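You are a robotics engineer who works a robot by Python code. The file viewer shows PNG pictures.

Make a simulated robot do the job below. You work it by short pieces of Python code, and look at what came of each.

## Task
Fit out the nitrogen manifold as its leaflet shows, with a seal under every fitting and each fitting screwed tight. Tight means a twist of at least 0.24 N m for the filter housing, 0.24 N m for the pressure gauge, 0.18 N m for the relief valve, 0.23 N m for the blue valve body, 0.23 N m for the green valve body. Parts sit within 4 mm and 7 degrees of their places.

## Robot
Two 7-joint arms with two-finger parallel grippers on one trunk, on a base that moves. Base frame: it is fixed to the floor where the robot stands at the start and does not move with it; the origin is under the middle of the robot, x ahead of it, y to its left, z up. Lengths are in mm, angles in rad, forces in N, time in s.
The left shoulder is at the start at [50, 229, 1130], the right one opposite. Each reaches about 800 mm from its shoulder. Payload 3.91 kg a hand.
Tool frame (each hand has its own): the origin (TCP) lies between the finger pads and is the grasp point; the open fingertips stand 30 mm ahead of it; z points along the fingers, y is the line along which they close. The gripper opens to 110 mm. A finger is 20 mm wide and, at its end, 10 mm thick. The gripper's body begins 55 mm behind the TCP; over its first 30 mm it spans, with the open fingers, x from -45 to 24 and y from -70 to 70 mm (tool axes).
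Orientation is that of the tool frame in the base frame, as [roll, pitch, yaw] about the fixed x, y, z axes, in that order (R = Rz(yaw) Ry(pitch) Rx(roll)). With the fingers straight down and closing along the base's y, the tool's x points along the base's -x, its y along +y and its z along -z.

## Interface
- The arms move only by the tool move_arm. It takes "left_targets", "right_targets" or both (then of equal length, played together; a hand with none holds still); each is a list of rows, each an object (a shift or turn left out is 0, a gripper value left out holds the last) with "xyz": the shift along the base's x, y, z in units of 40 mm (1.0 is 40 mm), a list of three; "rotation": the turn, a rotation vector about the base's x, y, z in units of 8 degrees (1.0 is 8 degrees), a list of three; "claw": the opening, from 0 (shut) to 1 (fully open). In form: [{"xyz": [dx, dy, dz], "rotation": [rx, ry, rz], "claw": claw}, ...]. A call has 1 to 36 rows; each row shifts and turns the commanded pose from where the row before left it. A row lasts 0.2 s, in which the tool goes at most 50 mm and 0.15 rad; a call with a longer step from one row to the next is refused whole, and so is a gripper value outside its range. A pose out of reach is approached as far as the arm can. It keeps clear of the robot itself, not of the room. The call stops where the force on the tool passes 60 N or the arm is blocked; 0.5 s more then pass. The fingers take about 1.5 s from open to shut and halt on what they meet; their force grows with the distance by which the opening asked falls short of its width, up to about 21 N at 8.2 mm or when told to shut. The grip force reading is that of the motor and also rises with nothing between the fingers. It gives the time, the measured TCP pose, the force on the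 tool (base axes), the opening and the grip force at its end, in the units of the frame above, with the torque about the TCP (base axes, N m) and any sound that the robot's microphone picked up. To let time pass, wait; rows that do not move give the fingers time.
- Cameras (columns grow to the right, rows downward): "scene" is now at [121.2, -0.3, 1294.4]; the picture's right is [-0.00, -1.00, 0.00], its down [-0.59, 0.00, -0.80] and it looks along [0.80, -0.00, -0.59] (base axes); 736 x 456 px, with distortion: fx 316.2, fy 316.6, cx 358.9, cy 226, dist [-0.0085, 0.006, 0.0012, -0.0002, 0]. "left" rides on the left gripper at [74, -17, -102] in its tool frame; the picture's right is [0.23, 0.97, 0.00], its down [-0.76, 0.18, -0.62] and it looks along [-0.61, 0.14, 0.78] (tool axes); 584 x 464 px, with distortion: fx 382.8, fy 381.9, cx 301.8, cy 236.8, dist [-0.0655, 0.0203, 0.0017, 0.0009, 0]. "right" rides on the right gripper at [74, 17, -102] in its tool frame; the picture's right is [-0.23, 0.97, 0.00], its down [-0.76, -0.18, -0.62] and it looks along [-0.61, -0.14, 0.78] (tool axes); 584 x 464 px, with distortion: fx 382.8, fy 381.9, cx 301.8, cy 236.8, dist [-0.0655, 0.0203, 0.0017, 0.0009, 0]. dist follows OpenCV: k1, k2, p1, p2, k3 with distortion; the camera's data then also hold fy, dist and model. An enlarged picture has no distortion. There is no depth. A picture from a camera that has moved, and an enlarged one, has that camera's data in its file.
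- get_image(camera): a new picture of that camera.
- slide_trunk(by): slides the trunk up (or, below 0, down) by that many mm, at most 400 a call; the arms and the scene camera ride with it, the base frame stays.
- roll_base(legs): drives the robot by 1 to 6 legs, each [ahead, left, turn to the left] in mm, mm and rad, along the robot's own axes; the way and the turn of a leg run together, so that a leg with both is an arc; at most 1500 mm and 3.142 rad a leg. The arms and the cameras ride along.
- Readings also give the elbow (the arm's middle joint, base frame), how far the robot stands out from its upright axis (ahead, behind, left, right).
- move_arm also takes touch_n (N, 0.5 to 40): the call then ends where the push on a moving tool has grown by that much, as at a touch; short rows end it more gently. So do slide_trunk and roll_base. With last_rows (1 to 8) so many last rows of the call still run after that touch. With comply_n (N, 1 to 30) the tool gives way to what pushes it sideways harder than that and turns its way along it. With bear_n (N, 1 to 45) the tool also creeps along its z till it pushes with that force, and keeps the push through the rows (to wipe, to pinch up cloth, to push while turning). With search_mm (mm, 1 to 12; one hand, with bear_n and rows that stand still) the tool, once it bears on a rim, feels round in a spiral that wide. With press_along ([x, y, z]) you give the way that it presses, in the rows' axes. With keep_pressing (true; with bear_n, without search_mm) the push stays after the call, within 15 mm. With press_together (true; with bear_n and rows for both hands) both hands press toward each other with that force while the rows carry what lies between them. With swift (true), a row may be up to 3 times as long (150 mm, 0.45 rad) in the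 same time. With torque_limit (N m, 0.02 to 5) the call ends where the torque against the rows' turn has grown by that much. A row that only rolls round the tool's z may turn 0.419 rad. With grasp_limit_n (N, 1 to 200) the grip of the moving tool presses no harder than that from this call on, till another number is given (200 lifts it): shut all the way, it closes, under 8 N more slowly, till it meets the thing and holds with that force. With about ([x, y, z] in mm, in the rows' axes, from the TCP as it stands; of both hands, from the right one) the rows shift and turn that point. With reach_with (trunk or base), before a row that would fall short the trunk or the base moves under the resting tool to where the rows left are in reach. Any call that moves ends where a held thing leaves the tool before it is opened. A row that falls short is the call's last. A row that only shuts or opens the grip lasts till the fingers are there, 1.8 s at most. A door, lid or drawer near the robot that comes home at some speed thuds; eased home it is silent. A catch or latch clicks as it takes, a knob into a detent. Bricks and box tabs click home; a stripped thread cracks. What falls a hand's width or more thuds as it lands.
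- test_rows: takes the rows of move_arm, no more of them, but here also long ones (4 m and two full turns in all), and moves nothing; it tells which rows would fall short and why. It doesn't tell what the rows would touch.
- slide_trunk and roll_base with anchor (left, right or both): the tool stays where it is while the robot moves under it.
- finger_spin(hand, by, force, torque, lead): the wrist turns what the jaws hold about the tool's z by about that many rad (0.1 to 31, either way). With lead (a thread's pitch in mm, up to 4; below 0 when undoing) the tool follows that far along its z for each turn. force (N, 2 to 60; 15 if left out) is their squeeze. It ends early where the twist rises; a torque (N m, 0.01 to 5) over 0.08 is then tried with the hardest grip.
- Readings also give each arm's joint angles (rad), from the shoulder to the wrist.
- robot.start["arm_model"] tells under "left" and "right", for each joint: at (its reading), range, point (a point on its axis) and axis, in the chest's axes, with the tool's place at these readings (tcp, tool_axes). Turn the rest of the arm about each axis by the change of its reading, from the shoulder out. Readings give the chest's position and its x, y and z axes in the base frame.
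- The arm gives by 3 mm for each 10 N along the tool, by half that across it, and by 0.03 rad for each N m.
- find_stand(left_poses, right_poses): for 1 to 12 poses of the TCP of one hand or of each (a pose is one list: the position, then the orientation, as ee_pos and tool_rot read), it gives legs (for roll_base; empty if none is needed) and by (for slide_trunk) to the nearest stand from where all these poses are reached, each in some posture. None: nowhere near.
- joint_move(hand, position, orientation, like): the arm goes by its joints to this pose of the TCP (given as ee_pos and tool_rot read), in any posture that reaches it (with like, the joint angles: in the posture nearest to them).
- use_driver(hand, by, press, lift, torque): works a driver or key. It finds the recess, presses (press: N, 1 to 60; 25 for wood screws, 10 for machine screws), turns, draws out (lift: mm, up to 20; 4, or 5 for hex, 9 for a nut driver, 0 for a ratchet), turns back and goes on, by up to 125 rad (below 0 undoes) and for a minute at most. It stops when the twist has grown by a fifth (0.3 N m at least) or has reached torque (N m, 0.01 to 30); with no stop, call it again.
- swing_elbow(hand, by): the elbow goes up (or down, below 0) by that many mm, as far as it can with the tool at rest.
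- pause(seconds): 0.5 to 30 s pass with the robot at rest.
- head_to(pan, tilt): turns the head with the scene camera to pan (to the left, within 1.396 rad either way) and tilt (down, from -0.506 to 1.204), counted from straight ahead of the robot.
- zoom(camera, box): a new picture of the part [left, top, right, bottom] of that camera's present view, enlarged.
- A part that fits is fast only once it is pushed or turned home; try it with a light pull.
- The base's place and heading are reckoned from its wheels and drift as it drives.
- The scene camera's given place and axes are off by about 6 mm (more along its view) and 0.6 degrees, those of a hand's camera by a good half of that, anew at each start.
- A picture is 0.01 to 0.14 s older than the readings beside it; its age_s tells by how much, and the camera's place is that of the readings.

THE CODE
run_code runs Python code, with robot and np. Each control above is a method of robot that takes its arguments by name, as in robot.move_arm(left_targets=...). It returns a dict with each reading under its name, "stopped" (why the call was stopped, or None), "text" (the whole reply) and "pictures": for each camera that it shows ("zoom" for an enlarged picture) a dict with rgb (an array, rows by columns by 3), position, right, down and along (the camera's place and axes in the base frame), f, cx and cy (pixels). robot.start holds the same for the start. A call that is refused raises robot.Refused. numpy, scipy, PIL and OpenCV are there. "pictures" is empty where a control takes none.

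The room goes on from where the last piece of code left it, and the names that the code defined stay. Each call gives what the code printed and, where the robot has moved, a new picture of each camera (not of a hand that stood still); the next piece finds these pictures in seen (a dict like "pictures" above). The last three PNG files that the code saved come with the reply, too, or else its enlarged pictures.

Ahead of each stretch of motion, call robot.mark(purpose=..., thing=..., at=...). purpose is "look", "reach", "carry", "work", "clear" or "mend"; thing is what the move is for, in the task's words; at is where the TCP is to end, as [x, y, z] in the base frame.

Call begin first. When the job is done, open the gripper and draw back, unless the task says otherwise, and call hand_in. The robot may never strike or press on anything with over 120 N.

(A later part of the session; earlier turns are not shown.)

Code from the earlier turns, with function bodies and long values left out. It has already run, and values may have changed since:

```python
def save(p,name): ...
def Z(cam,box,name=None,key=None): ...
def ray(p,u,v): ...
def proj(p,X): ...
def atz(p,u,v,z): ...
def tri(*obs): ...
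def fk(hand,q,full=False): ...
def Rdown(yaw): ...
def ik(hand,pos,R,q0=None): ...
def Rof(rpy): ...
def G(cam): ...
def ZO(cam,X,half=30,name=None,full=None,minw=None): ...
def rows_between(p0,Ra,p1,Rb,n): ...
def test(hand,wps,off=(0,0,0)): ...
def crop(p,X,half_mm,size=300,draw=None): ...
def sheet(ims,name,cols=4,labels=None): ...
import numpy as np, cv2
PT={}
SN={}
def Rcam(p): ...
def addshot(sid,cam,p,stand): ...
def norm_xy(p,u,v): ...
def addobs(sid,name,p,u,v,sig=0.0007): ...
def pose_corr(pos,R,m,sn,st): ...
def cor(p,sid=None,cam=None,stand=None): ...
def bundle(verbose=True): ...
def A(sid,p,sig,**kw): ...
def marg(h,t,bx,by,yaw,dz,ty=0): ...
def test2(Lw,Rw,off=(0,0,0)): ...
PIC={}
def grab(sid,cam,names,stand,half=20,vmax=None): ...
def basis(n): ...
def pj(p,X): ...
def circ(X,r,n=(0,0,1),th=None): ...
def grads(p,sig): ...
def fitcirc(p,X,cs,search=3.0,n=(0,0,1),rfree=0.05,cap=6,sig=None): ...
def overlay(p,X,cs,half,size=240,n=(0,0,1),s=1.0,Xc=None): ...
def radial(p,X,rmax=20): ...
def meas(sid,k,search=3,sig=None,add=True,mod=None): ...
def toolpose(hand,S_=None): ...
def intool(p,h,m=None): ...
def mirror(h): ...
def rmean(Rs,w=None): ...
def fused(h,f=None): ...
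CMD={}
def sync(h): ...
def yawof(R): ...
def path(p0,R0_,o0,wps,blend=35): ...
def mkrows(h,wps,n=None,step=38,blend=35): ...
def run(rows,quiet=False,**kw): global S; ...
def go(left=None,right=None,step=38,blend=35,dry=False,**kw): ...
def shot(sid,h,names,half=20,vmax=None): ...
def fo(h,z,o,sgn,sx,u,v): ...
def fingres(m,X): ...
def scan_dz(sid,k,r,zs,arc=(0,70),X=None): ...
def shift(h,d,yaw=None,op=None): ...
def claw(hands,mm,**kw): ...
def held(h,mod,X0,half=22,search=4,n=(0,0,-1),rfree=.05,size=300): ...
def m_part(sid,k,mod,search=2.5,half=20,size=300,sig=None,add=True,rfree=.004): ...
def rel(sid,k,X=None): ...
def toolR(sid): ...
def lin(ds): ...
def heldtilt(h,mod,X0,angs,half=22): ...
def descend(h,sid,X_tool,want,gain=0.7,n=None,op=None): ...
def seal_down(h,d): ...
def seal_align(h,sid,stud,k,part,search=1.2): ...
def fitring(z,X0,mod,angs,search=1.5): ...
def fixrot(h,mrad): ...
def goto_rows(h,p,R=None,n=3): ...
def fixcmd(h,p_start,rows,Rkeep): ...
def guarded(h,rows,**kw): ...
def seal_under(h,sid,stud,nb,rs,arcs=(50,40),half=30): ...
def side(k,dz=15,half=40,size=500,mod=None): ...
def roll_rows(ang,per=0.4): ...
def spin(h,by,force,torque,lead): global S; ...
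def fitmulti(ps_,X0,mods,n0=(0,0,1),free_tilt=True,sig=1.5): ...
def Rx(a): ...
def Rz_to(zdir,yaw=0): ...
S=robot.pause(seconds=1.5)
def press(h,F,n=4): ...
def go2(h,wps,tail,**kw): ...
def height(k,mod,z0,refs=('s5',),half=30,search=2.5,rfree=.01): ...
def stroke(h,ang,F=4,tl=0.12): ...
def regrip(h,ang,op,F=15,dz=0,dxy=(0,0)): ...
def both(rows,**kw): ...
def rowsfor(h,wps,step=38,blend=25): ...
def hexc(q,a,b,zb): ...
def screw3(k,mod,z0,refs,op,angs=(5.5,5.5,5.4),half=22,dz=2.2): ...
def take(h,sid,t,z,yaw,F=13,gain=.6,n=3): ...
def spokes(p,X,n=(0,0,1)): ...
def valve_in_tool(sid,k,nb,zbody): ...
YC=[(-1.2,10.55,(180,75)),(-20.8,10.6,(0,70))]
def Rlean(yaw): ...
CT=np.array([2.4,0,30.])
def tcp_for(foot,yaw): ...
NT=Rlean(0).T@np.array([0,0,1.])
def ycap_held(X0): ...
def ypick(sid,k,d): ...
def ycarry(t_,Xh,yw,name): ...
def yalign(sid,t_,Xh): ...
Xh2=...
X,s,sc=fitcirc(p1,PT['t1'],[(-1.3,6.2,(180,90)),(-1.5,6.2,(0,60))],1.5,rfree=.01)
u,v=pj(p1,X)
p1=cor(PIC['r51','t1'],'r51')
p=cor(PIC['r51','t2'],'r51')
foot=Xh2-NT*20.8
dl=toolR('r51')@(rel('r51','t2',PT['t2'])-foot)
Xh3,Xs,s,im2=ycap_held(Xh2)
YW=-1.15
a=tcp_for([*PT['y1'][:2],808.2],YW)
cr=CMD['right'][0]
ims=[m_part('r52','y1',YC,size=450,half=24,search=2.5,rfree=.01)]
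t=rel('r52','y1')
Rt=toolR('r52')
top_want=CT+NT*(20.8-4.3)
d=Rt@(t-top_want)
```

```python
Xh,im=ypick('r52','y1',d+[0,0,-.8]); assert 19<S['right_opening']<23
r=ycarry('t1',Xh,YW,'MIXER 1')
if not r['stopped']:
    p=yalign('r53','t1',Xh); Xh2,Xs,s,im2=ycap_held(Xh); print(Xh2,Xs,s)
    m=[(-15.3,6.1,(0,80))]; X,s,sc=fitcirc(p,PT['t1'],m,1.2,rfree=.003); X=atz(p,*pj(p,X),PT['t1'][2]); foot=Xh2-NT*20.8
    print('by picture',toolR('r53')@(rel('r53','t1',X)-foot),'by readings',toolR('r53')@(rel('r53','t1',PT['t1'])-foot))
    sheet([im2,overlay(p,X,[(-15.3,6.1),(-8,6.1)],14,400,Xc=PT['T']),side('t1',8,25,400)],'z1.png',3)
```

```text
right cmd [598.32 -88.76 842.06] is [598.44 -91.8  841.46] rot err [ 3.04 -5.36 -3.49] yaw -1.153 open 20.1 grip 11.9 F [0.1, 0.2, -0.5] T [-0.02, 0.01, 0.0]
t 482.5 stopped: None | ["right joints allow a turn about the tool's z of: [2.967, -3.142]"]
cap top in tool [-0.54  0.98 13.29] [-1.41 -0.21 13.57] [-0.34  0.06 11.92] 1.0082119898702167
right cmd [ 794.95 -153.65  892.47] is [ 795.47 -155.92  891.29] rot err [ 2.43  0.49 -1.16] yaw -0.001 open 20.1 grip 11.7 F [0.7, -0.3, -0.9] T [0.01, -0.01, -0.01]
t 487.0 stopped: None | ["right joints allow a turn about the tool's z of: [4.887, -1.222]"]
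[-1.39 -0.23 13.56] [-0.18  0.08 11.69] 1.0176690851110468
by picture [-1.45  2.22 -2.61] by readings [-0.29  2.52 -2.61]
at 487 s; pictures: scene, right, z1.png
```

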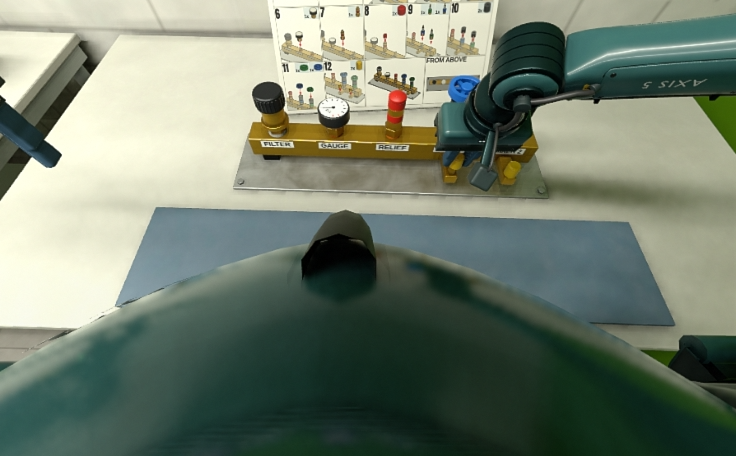

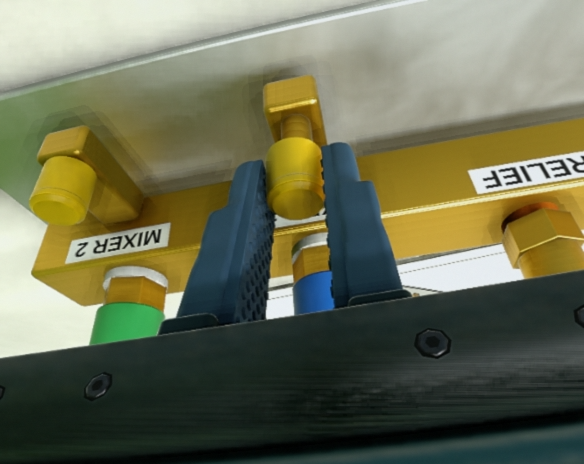

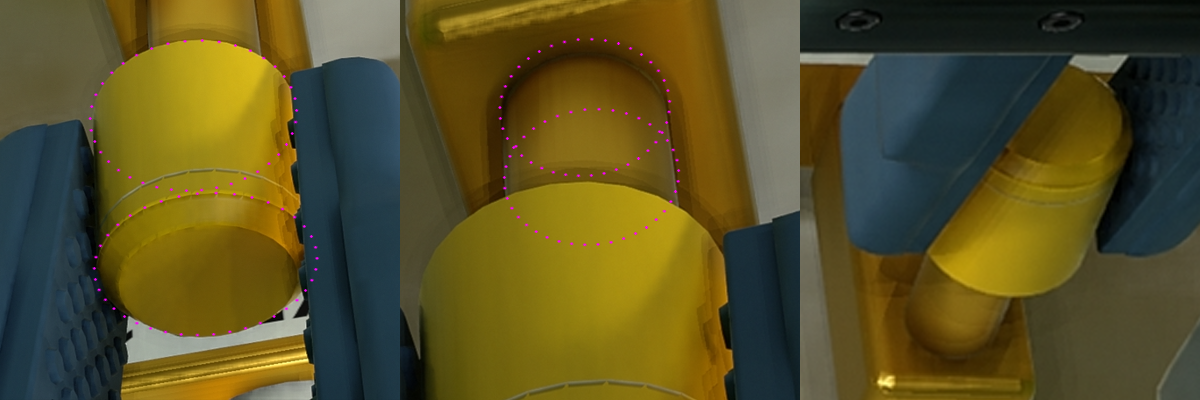

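```python
robot.mark(purpose='carry',thing='yellow cap onto the MIXER 1 outlet',at=[795,-153.5,890.5])
r=run({'right':lin([(0,1.2,-.4),(0,0,-.3)])})
p=yalign('r54','t1',Xh); m=[(-5,6.05,(90,8)),(-8,6.05,(90,8)),(-11,6.05,(90,8)),(-5,6.05,(-90,8)),(-8,6.05,(-90,8)),(-11,6.05,(-90,8)),(-15.3,6.05,(0,60))]
X,s,sc=fitcirc(p,PT['t1'],m,.7,rfree=.003); X=atz(p,*pj(p,X),PT['t1'][2]); foot=Xh2-NT*20.8
print('by picture',toolR('r54')@(rel('r54','t1',X)-foot),'by readings',toolR('r54')@(rel('r54','t1',PT['t1'])-foot))
sheet([overlay(p,X,[(-15.3,6.05),(-8,6.05)],14,500,Xc=PT['T']),side('t1',5,20,500)],'z1.png',2)
```

```text
right cmd [ 794.95 -152.45  891.77] is [ 795.65 -153.71  889.97] rot err [ 1.88 -0.04 -0.64] yaw -0.001 open 20.1 grip 11.6 F [0.5, -0.5, 0.2] T [0.02, 0.03, -0.01]
t 487.6 stopped: None | ["right joints allow a turn about the tool's z of: [4.887, -1.222]"]
by picture [-1.83  0.24 -1.3 ] by readings [-0.48  0.33 -1.3 ]
at 488 s; pictures: scene, z1.png
```

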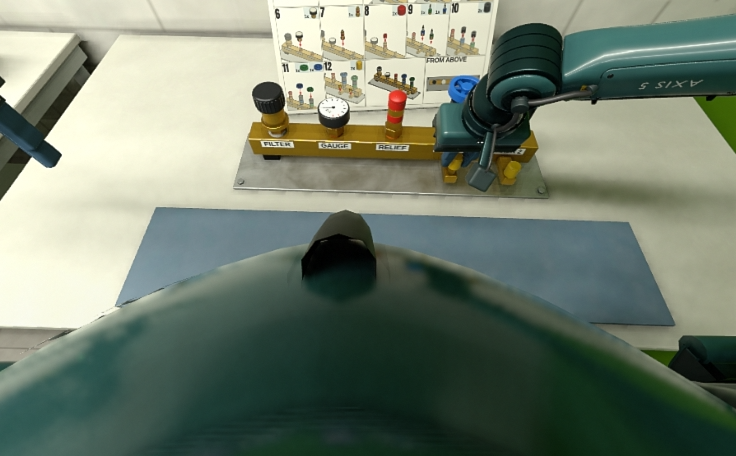

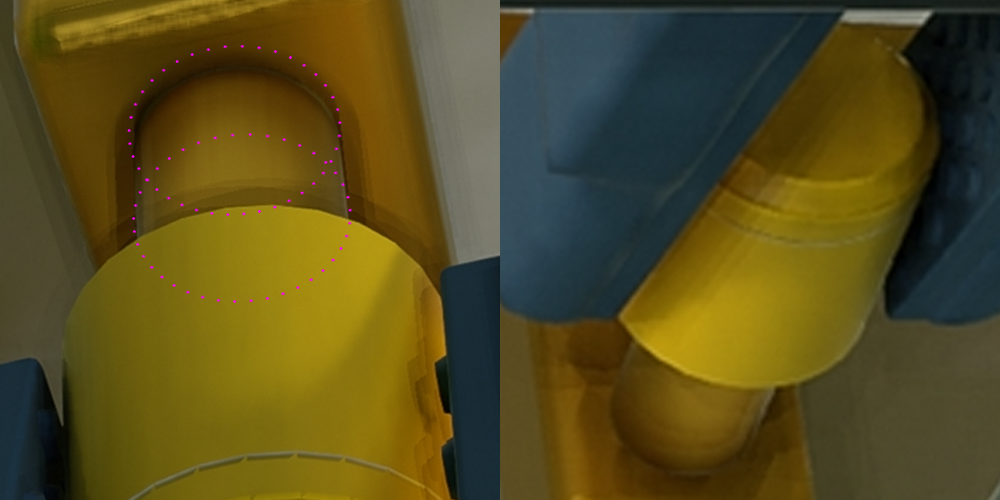

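```python
robot.mark(purpose='carry',thing='yellow cap onto the MIXER 1 outlet',at=[795.3,-153.5,873.5])
r=guarded('right',lin([(-.1,0,-1.5),(0,0,-2),(0,0,-2)]+[(0,0,-3)]*5),touch_n=8)
Xh3,Xs,s,im2=ycap_held(Xh2); print(Xh3,Xs,s)
sheet([im2,side('t1',0,25,400)],'z1.png',2)
```

```text
right cmd [ 794.85 -152.45  871.27] is [ 794.5  -153.75  873.96] rot err [ 0.53 -5.5  -0.38] yaw -0.0 open 20.1 grip 11.8 F [1.8, -1.2, 6.9] T [-0.06, -0.03, -0.03]
t 489.5 stopped: None | ["right joints allow a turn about the tool's z of: [5.411, -1.396]"]
[-1.27 -0.17 13.52] [-0.42  0.04 12.22] 1.0130910493846346
at 490 s; pictures: scene, right, z1.png
```

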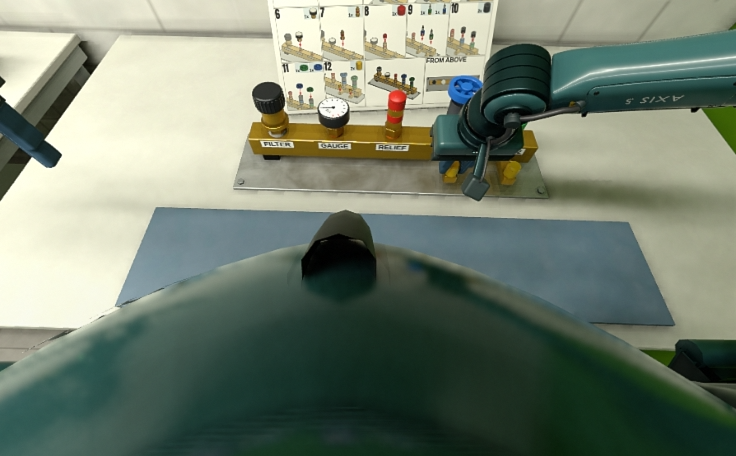

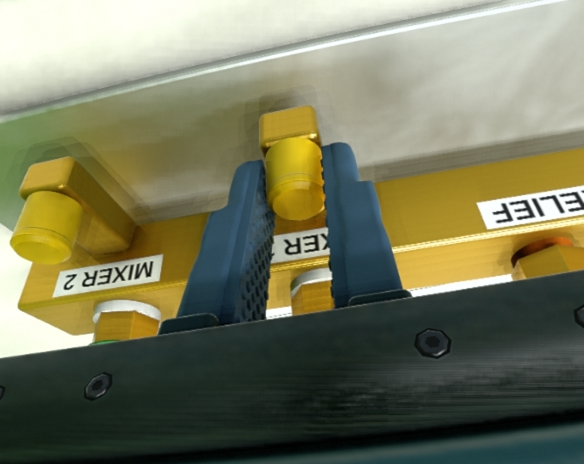

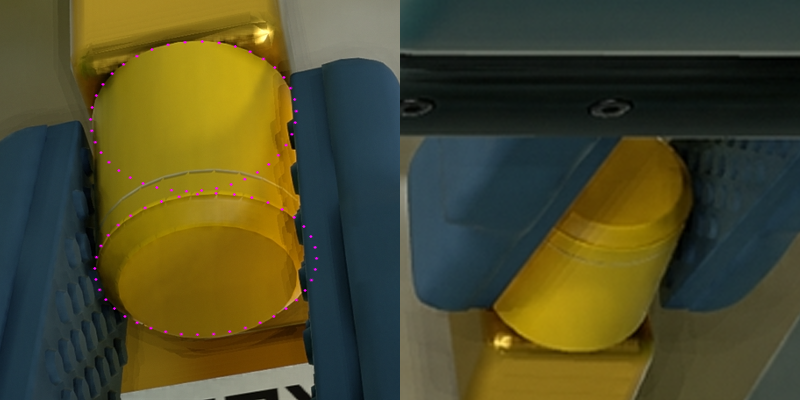

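```python
cr=CMD['right'][0]
robot.mark(purpose='work',thing='yellow cap on MIXER 1 outlet',at=[float(cr[0]),float(cr[1]),float(cr[2]-3)])
guarded('right',lin([(0,0,-1)]*3),touch_n=7)
print(S['text'][:1500]); print(CMD['right'][0])
```

```text
right cmd [ 794.85 -152.45  868.27] is [ 795.32 -153.64  873.32] rot err [ 1.21 -8.71  0.27] yaw 0.0 open 20.1 grip 11.7 F [0.0, -2.2, 11.8] T [-0.05, -0.03, -0.01]
t 490.3 stopped: None | ["right joints allow a turn about the tool's z of: [5.411, -1.396]", 'heard: snap']
t: 490.3
left_ee_pos: [698.6, 392.2, 1011.0]
left_tool_rot: [-3.139, -0.002, 3.141]
left_wrist_force: [0.3, 0.1, 0.3]
left_torque: [0.03, -0.02, 0.02]
left_opening: 69.3
left_gripper_force: 0.0
left_joint angles: [1.484, 1.494, -1.21, 2.103, -1.431, 1.808, -2.512]
left_elbow: [452.8, 547.3, 1124.6]
right_ee_pos: [795.5, -154.5, 873.7]
right_tool_rot: [3.141, 0.323, -3.142]
right_wrist_force: [0.0, -2.2, 11.8]
right_torque: [-0.05, -0.03, -0.01]
right_opening: 20.1
right_gripper_force: 11.7
right_joint angles: [1.7, 0.775, -1.967, 2.079, -1.974, 1.185, -1.737]
right_elbow: [638.4, -424.3, 1148.3]
right joints allow a turn about the tool's z of: [5.411, -1.396]
trunk travel left (down, up): [-344.0, 159.0]
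robot x, y, heading: [356.8, 10.1, -0.004]
stands out: [464.0, 295.0, 599.0, 500.0]
chest position: [356.6, 11.3, 1122.7]
chest axes: [[1.0, -0.0057, 0.0009], [0.0057, 1.0, -0.0001], [-0.0009, 0.0001, 1.0]]
head pan, tilt: [-0.002, 1.051]
heard: snap
[ 794.85 -152.45  868.27]
at 490 s; pictures: scene
```

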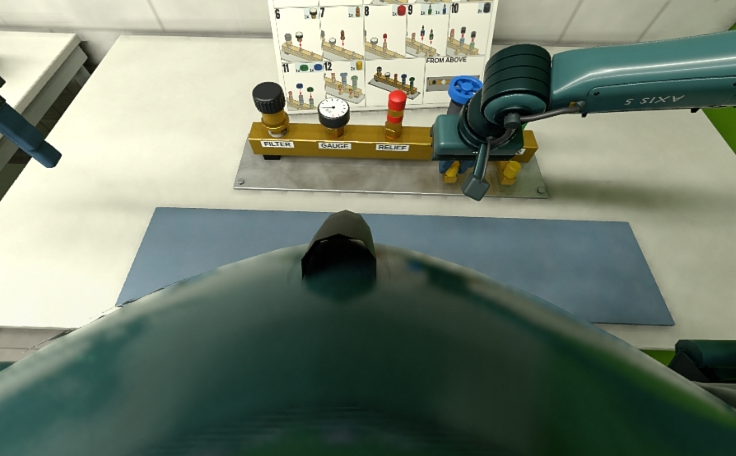

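```python
cr=CMD['right'][0].copy()
robot.mark(purpose='clear',thing='yellow cap on MIXER 1 outlet',at=[700,-330,990])
claw(['right'],34,quiet=True)
print(S['text'][:600])
go(right=[(cr[0]-10,cr[1],cr[2]+42,Rlean(0),34),(700,-330,990,Rlean(0),70)])
print(S['text'][:1500])
```

```text
t: 491.7
left_ee_pos: [700.7, 391.7, 1010.6]
left_tool_rot: [-3.139, -0.002, 3.141]
left_wrist_force: [0.3, -1.0, 0.0]
left_mean force: [0.06, 0.0, -0.16]
left_torque: [0.0, -0.03, -0.06]
left_opening: 69.3
left_gripper_force: 0.0
left_joint angles: [1.485, 1.492, -1.21, 2.103, -1.431, 1.81, -2.512]
left_elbow: [452.8, 547.3, 1124.6]
right_ee_pos: [794.5, -153.0, 871.5]
right_tool_rot: [3.141, 0.323, -3.14]
right_wrist_force: [-0.2, 0.1, 0.0]
right_mean force: [-0.28, -0.33, 1.17]
right_torque: [-0.04, 0.03, -0.02]
right_opening: 34.1
right_gripper_force: 0.1
right_joint angles: [1.698, 0.775,
right cmd [ 700. -330.  990.] is [ 698.93 -329.45  988.34] rot err [ 4.16 -1.75  1.82] yaw 0.002 open 73.0 grip 0.0 F [-1.1, 0.5, -0.9] T [0.01, 0.0, 0.04]
t 494.1 stopped: None | ["right joints allow a turn about the tool's z of: [5.236, -0.524]"]
t: 494.1
left_ee_pos: [700.8, 391.8, 1010.5]
left_tool_rot: [-3.139, -0.002, 3.141]
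left_wrist_force: [0.3, 0.6, -0.1]
left_torque: [-0.02, -0.01, -0.02]
left_opening: 69.3
left_gripper_force: 0.1
left_joint angles: [1.478, 1.499, -1.225, 2.108, -1.442, 1.789, -2.515]
left_elbow: [454.8, 546.8, 1129.2]
right_ee_pos: [699.2, -329.9, 988.2]
right_tool_rot: [3.137, 0.316, -3.141]
right_wrist_force: [-1.1, 0.5, -0.9]
right_torque: [0.01, 0.0, 0.04]
right_opening: 73.0
right_gripper_force: 0.0
right_joint angles: [1.976, 1.597, -1.808, 2.384, -1.676, 1.468, -2.356]
right_elbow: [417.8, -529.4, 1129.3]
right joints allow a turn about the tool's z of: [5.236, -0.524]
trunk travel left (down, up): [-350.0, 153.0]
robot x, y, heading: [356.8, 10.1, -0.004]
stands out: [388.0, 295.0, 599.0, 602.0]
chest position: [358.1, 11.1, 1130.3]
chest axes: [[1.0, -0.0056, 0.0], [0.0056, 1.0, 0.0], [0.0, 0.0, 1.0]]
head pan, tilt: [-0.002, 1.051]
at 494 s; pictures: scene, right
```

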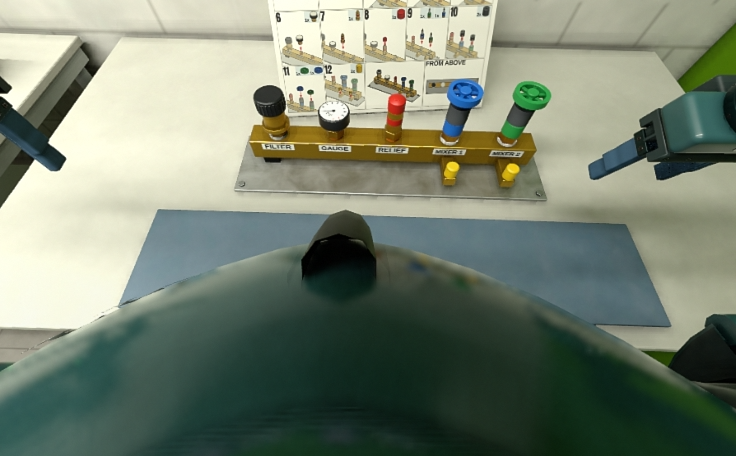

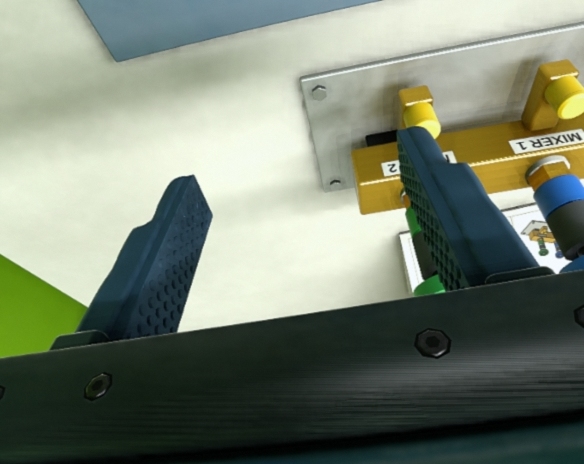

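```python
from PIL import Image
z=robot.zoom(camera='scene',box=[230,65,560,205]); Image.fromarray(z['pictures']['zoom']['rgb']).save('z1.png')
z=robot.zoom(camera='scene',box=[425,70,565,200]); Image.fromarray(z['pictures']['zoom']['rgb']).save('z2.png')
z=robot.zoom(camera='scene',box=[265,0,505,120]); Image.fromarray(z['pictures']['zoom']['rgb']).save('z3.png')
```

```text
at 494 s; pictures: z1.png, z2.png, z3.png
```

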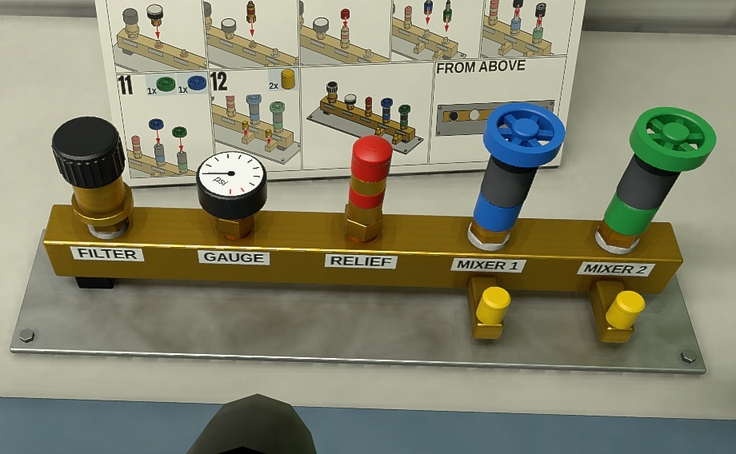

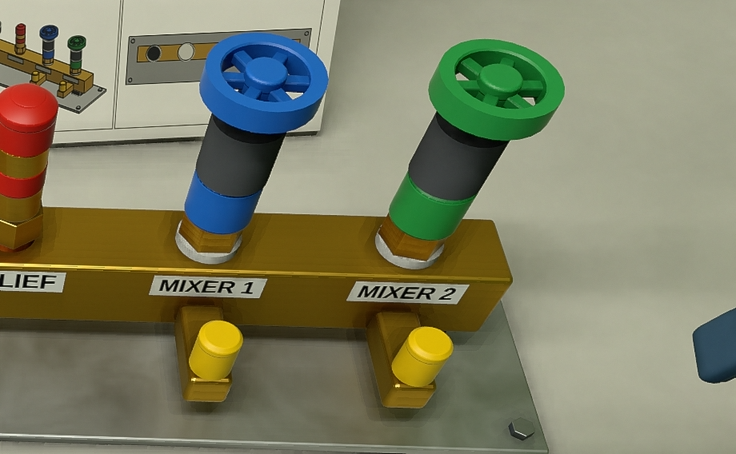

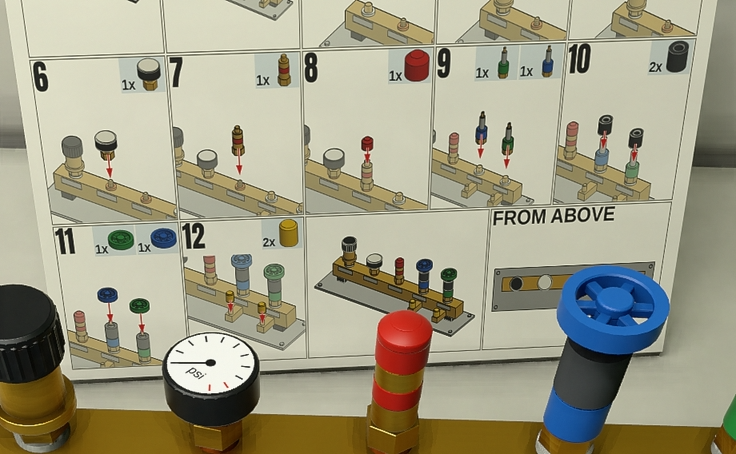

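```python
z=robot.zoom(camera='scene',box=[240,80,365,165]); Image.fromarray(z['pictures']['zoom']['rgb']).save('z1.png')
z=robot.zoom(camera='scene',box=[310,85,430,165]); Image.fromarray(z['pictures']['zoom']['rgb']).save('z2.png')
```

```text
at 494 s; pictures: z1.png, z2.png
```

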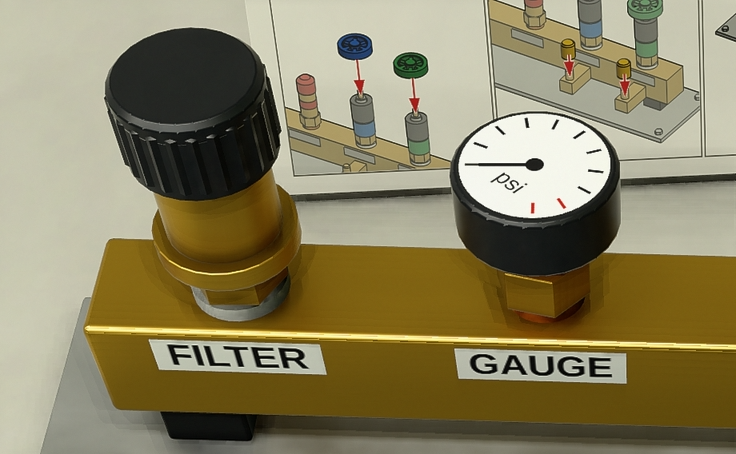

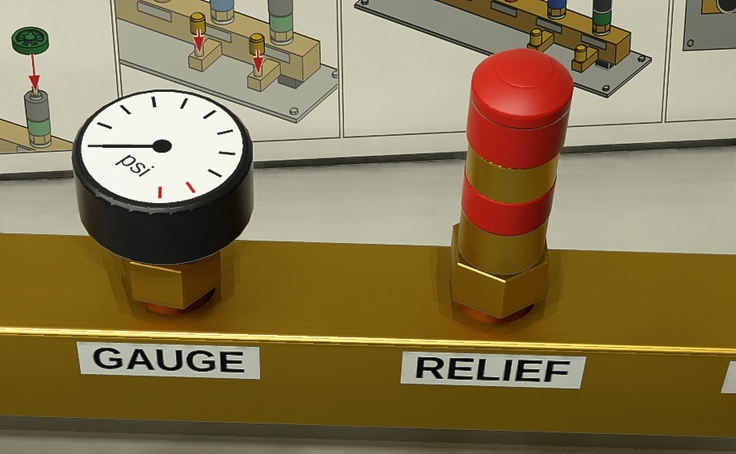

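Request:
hand_in()

```text
Handed in.
```

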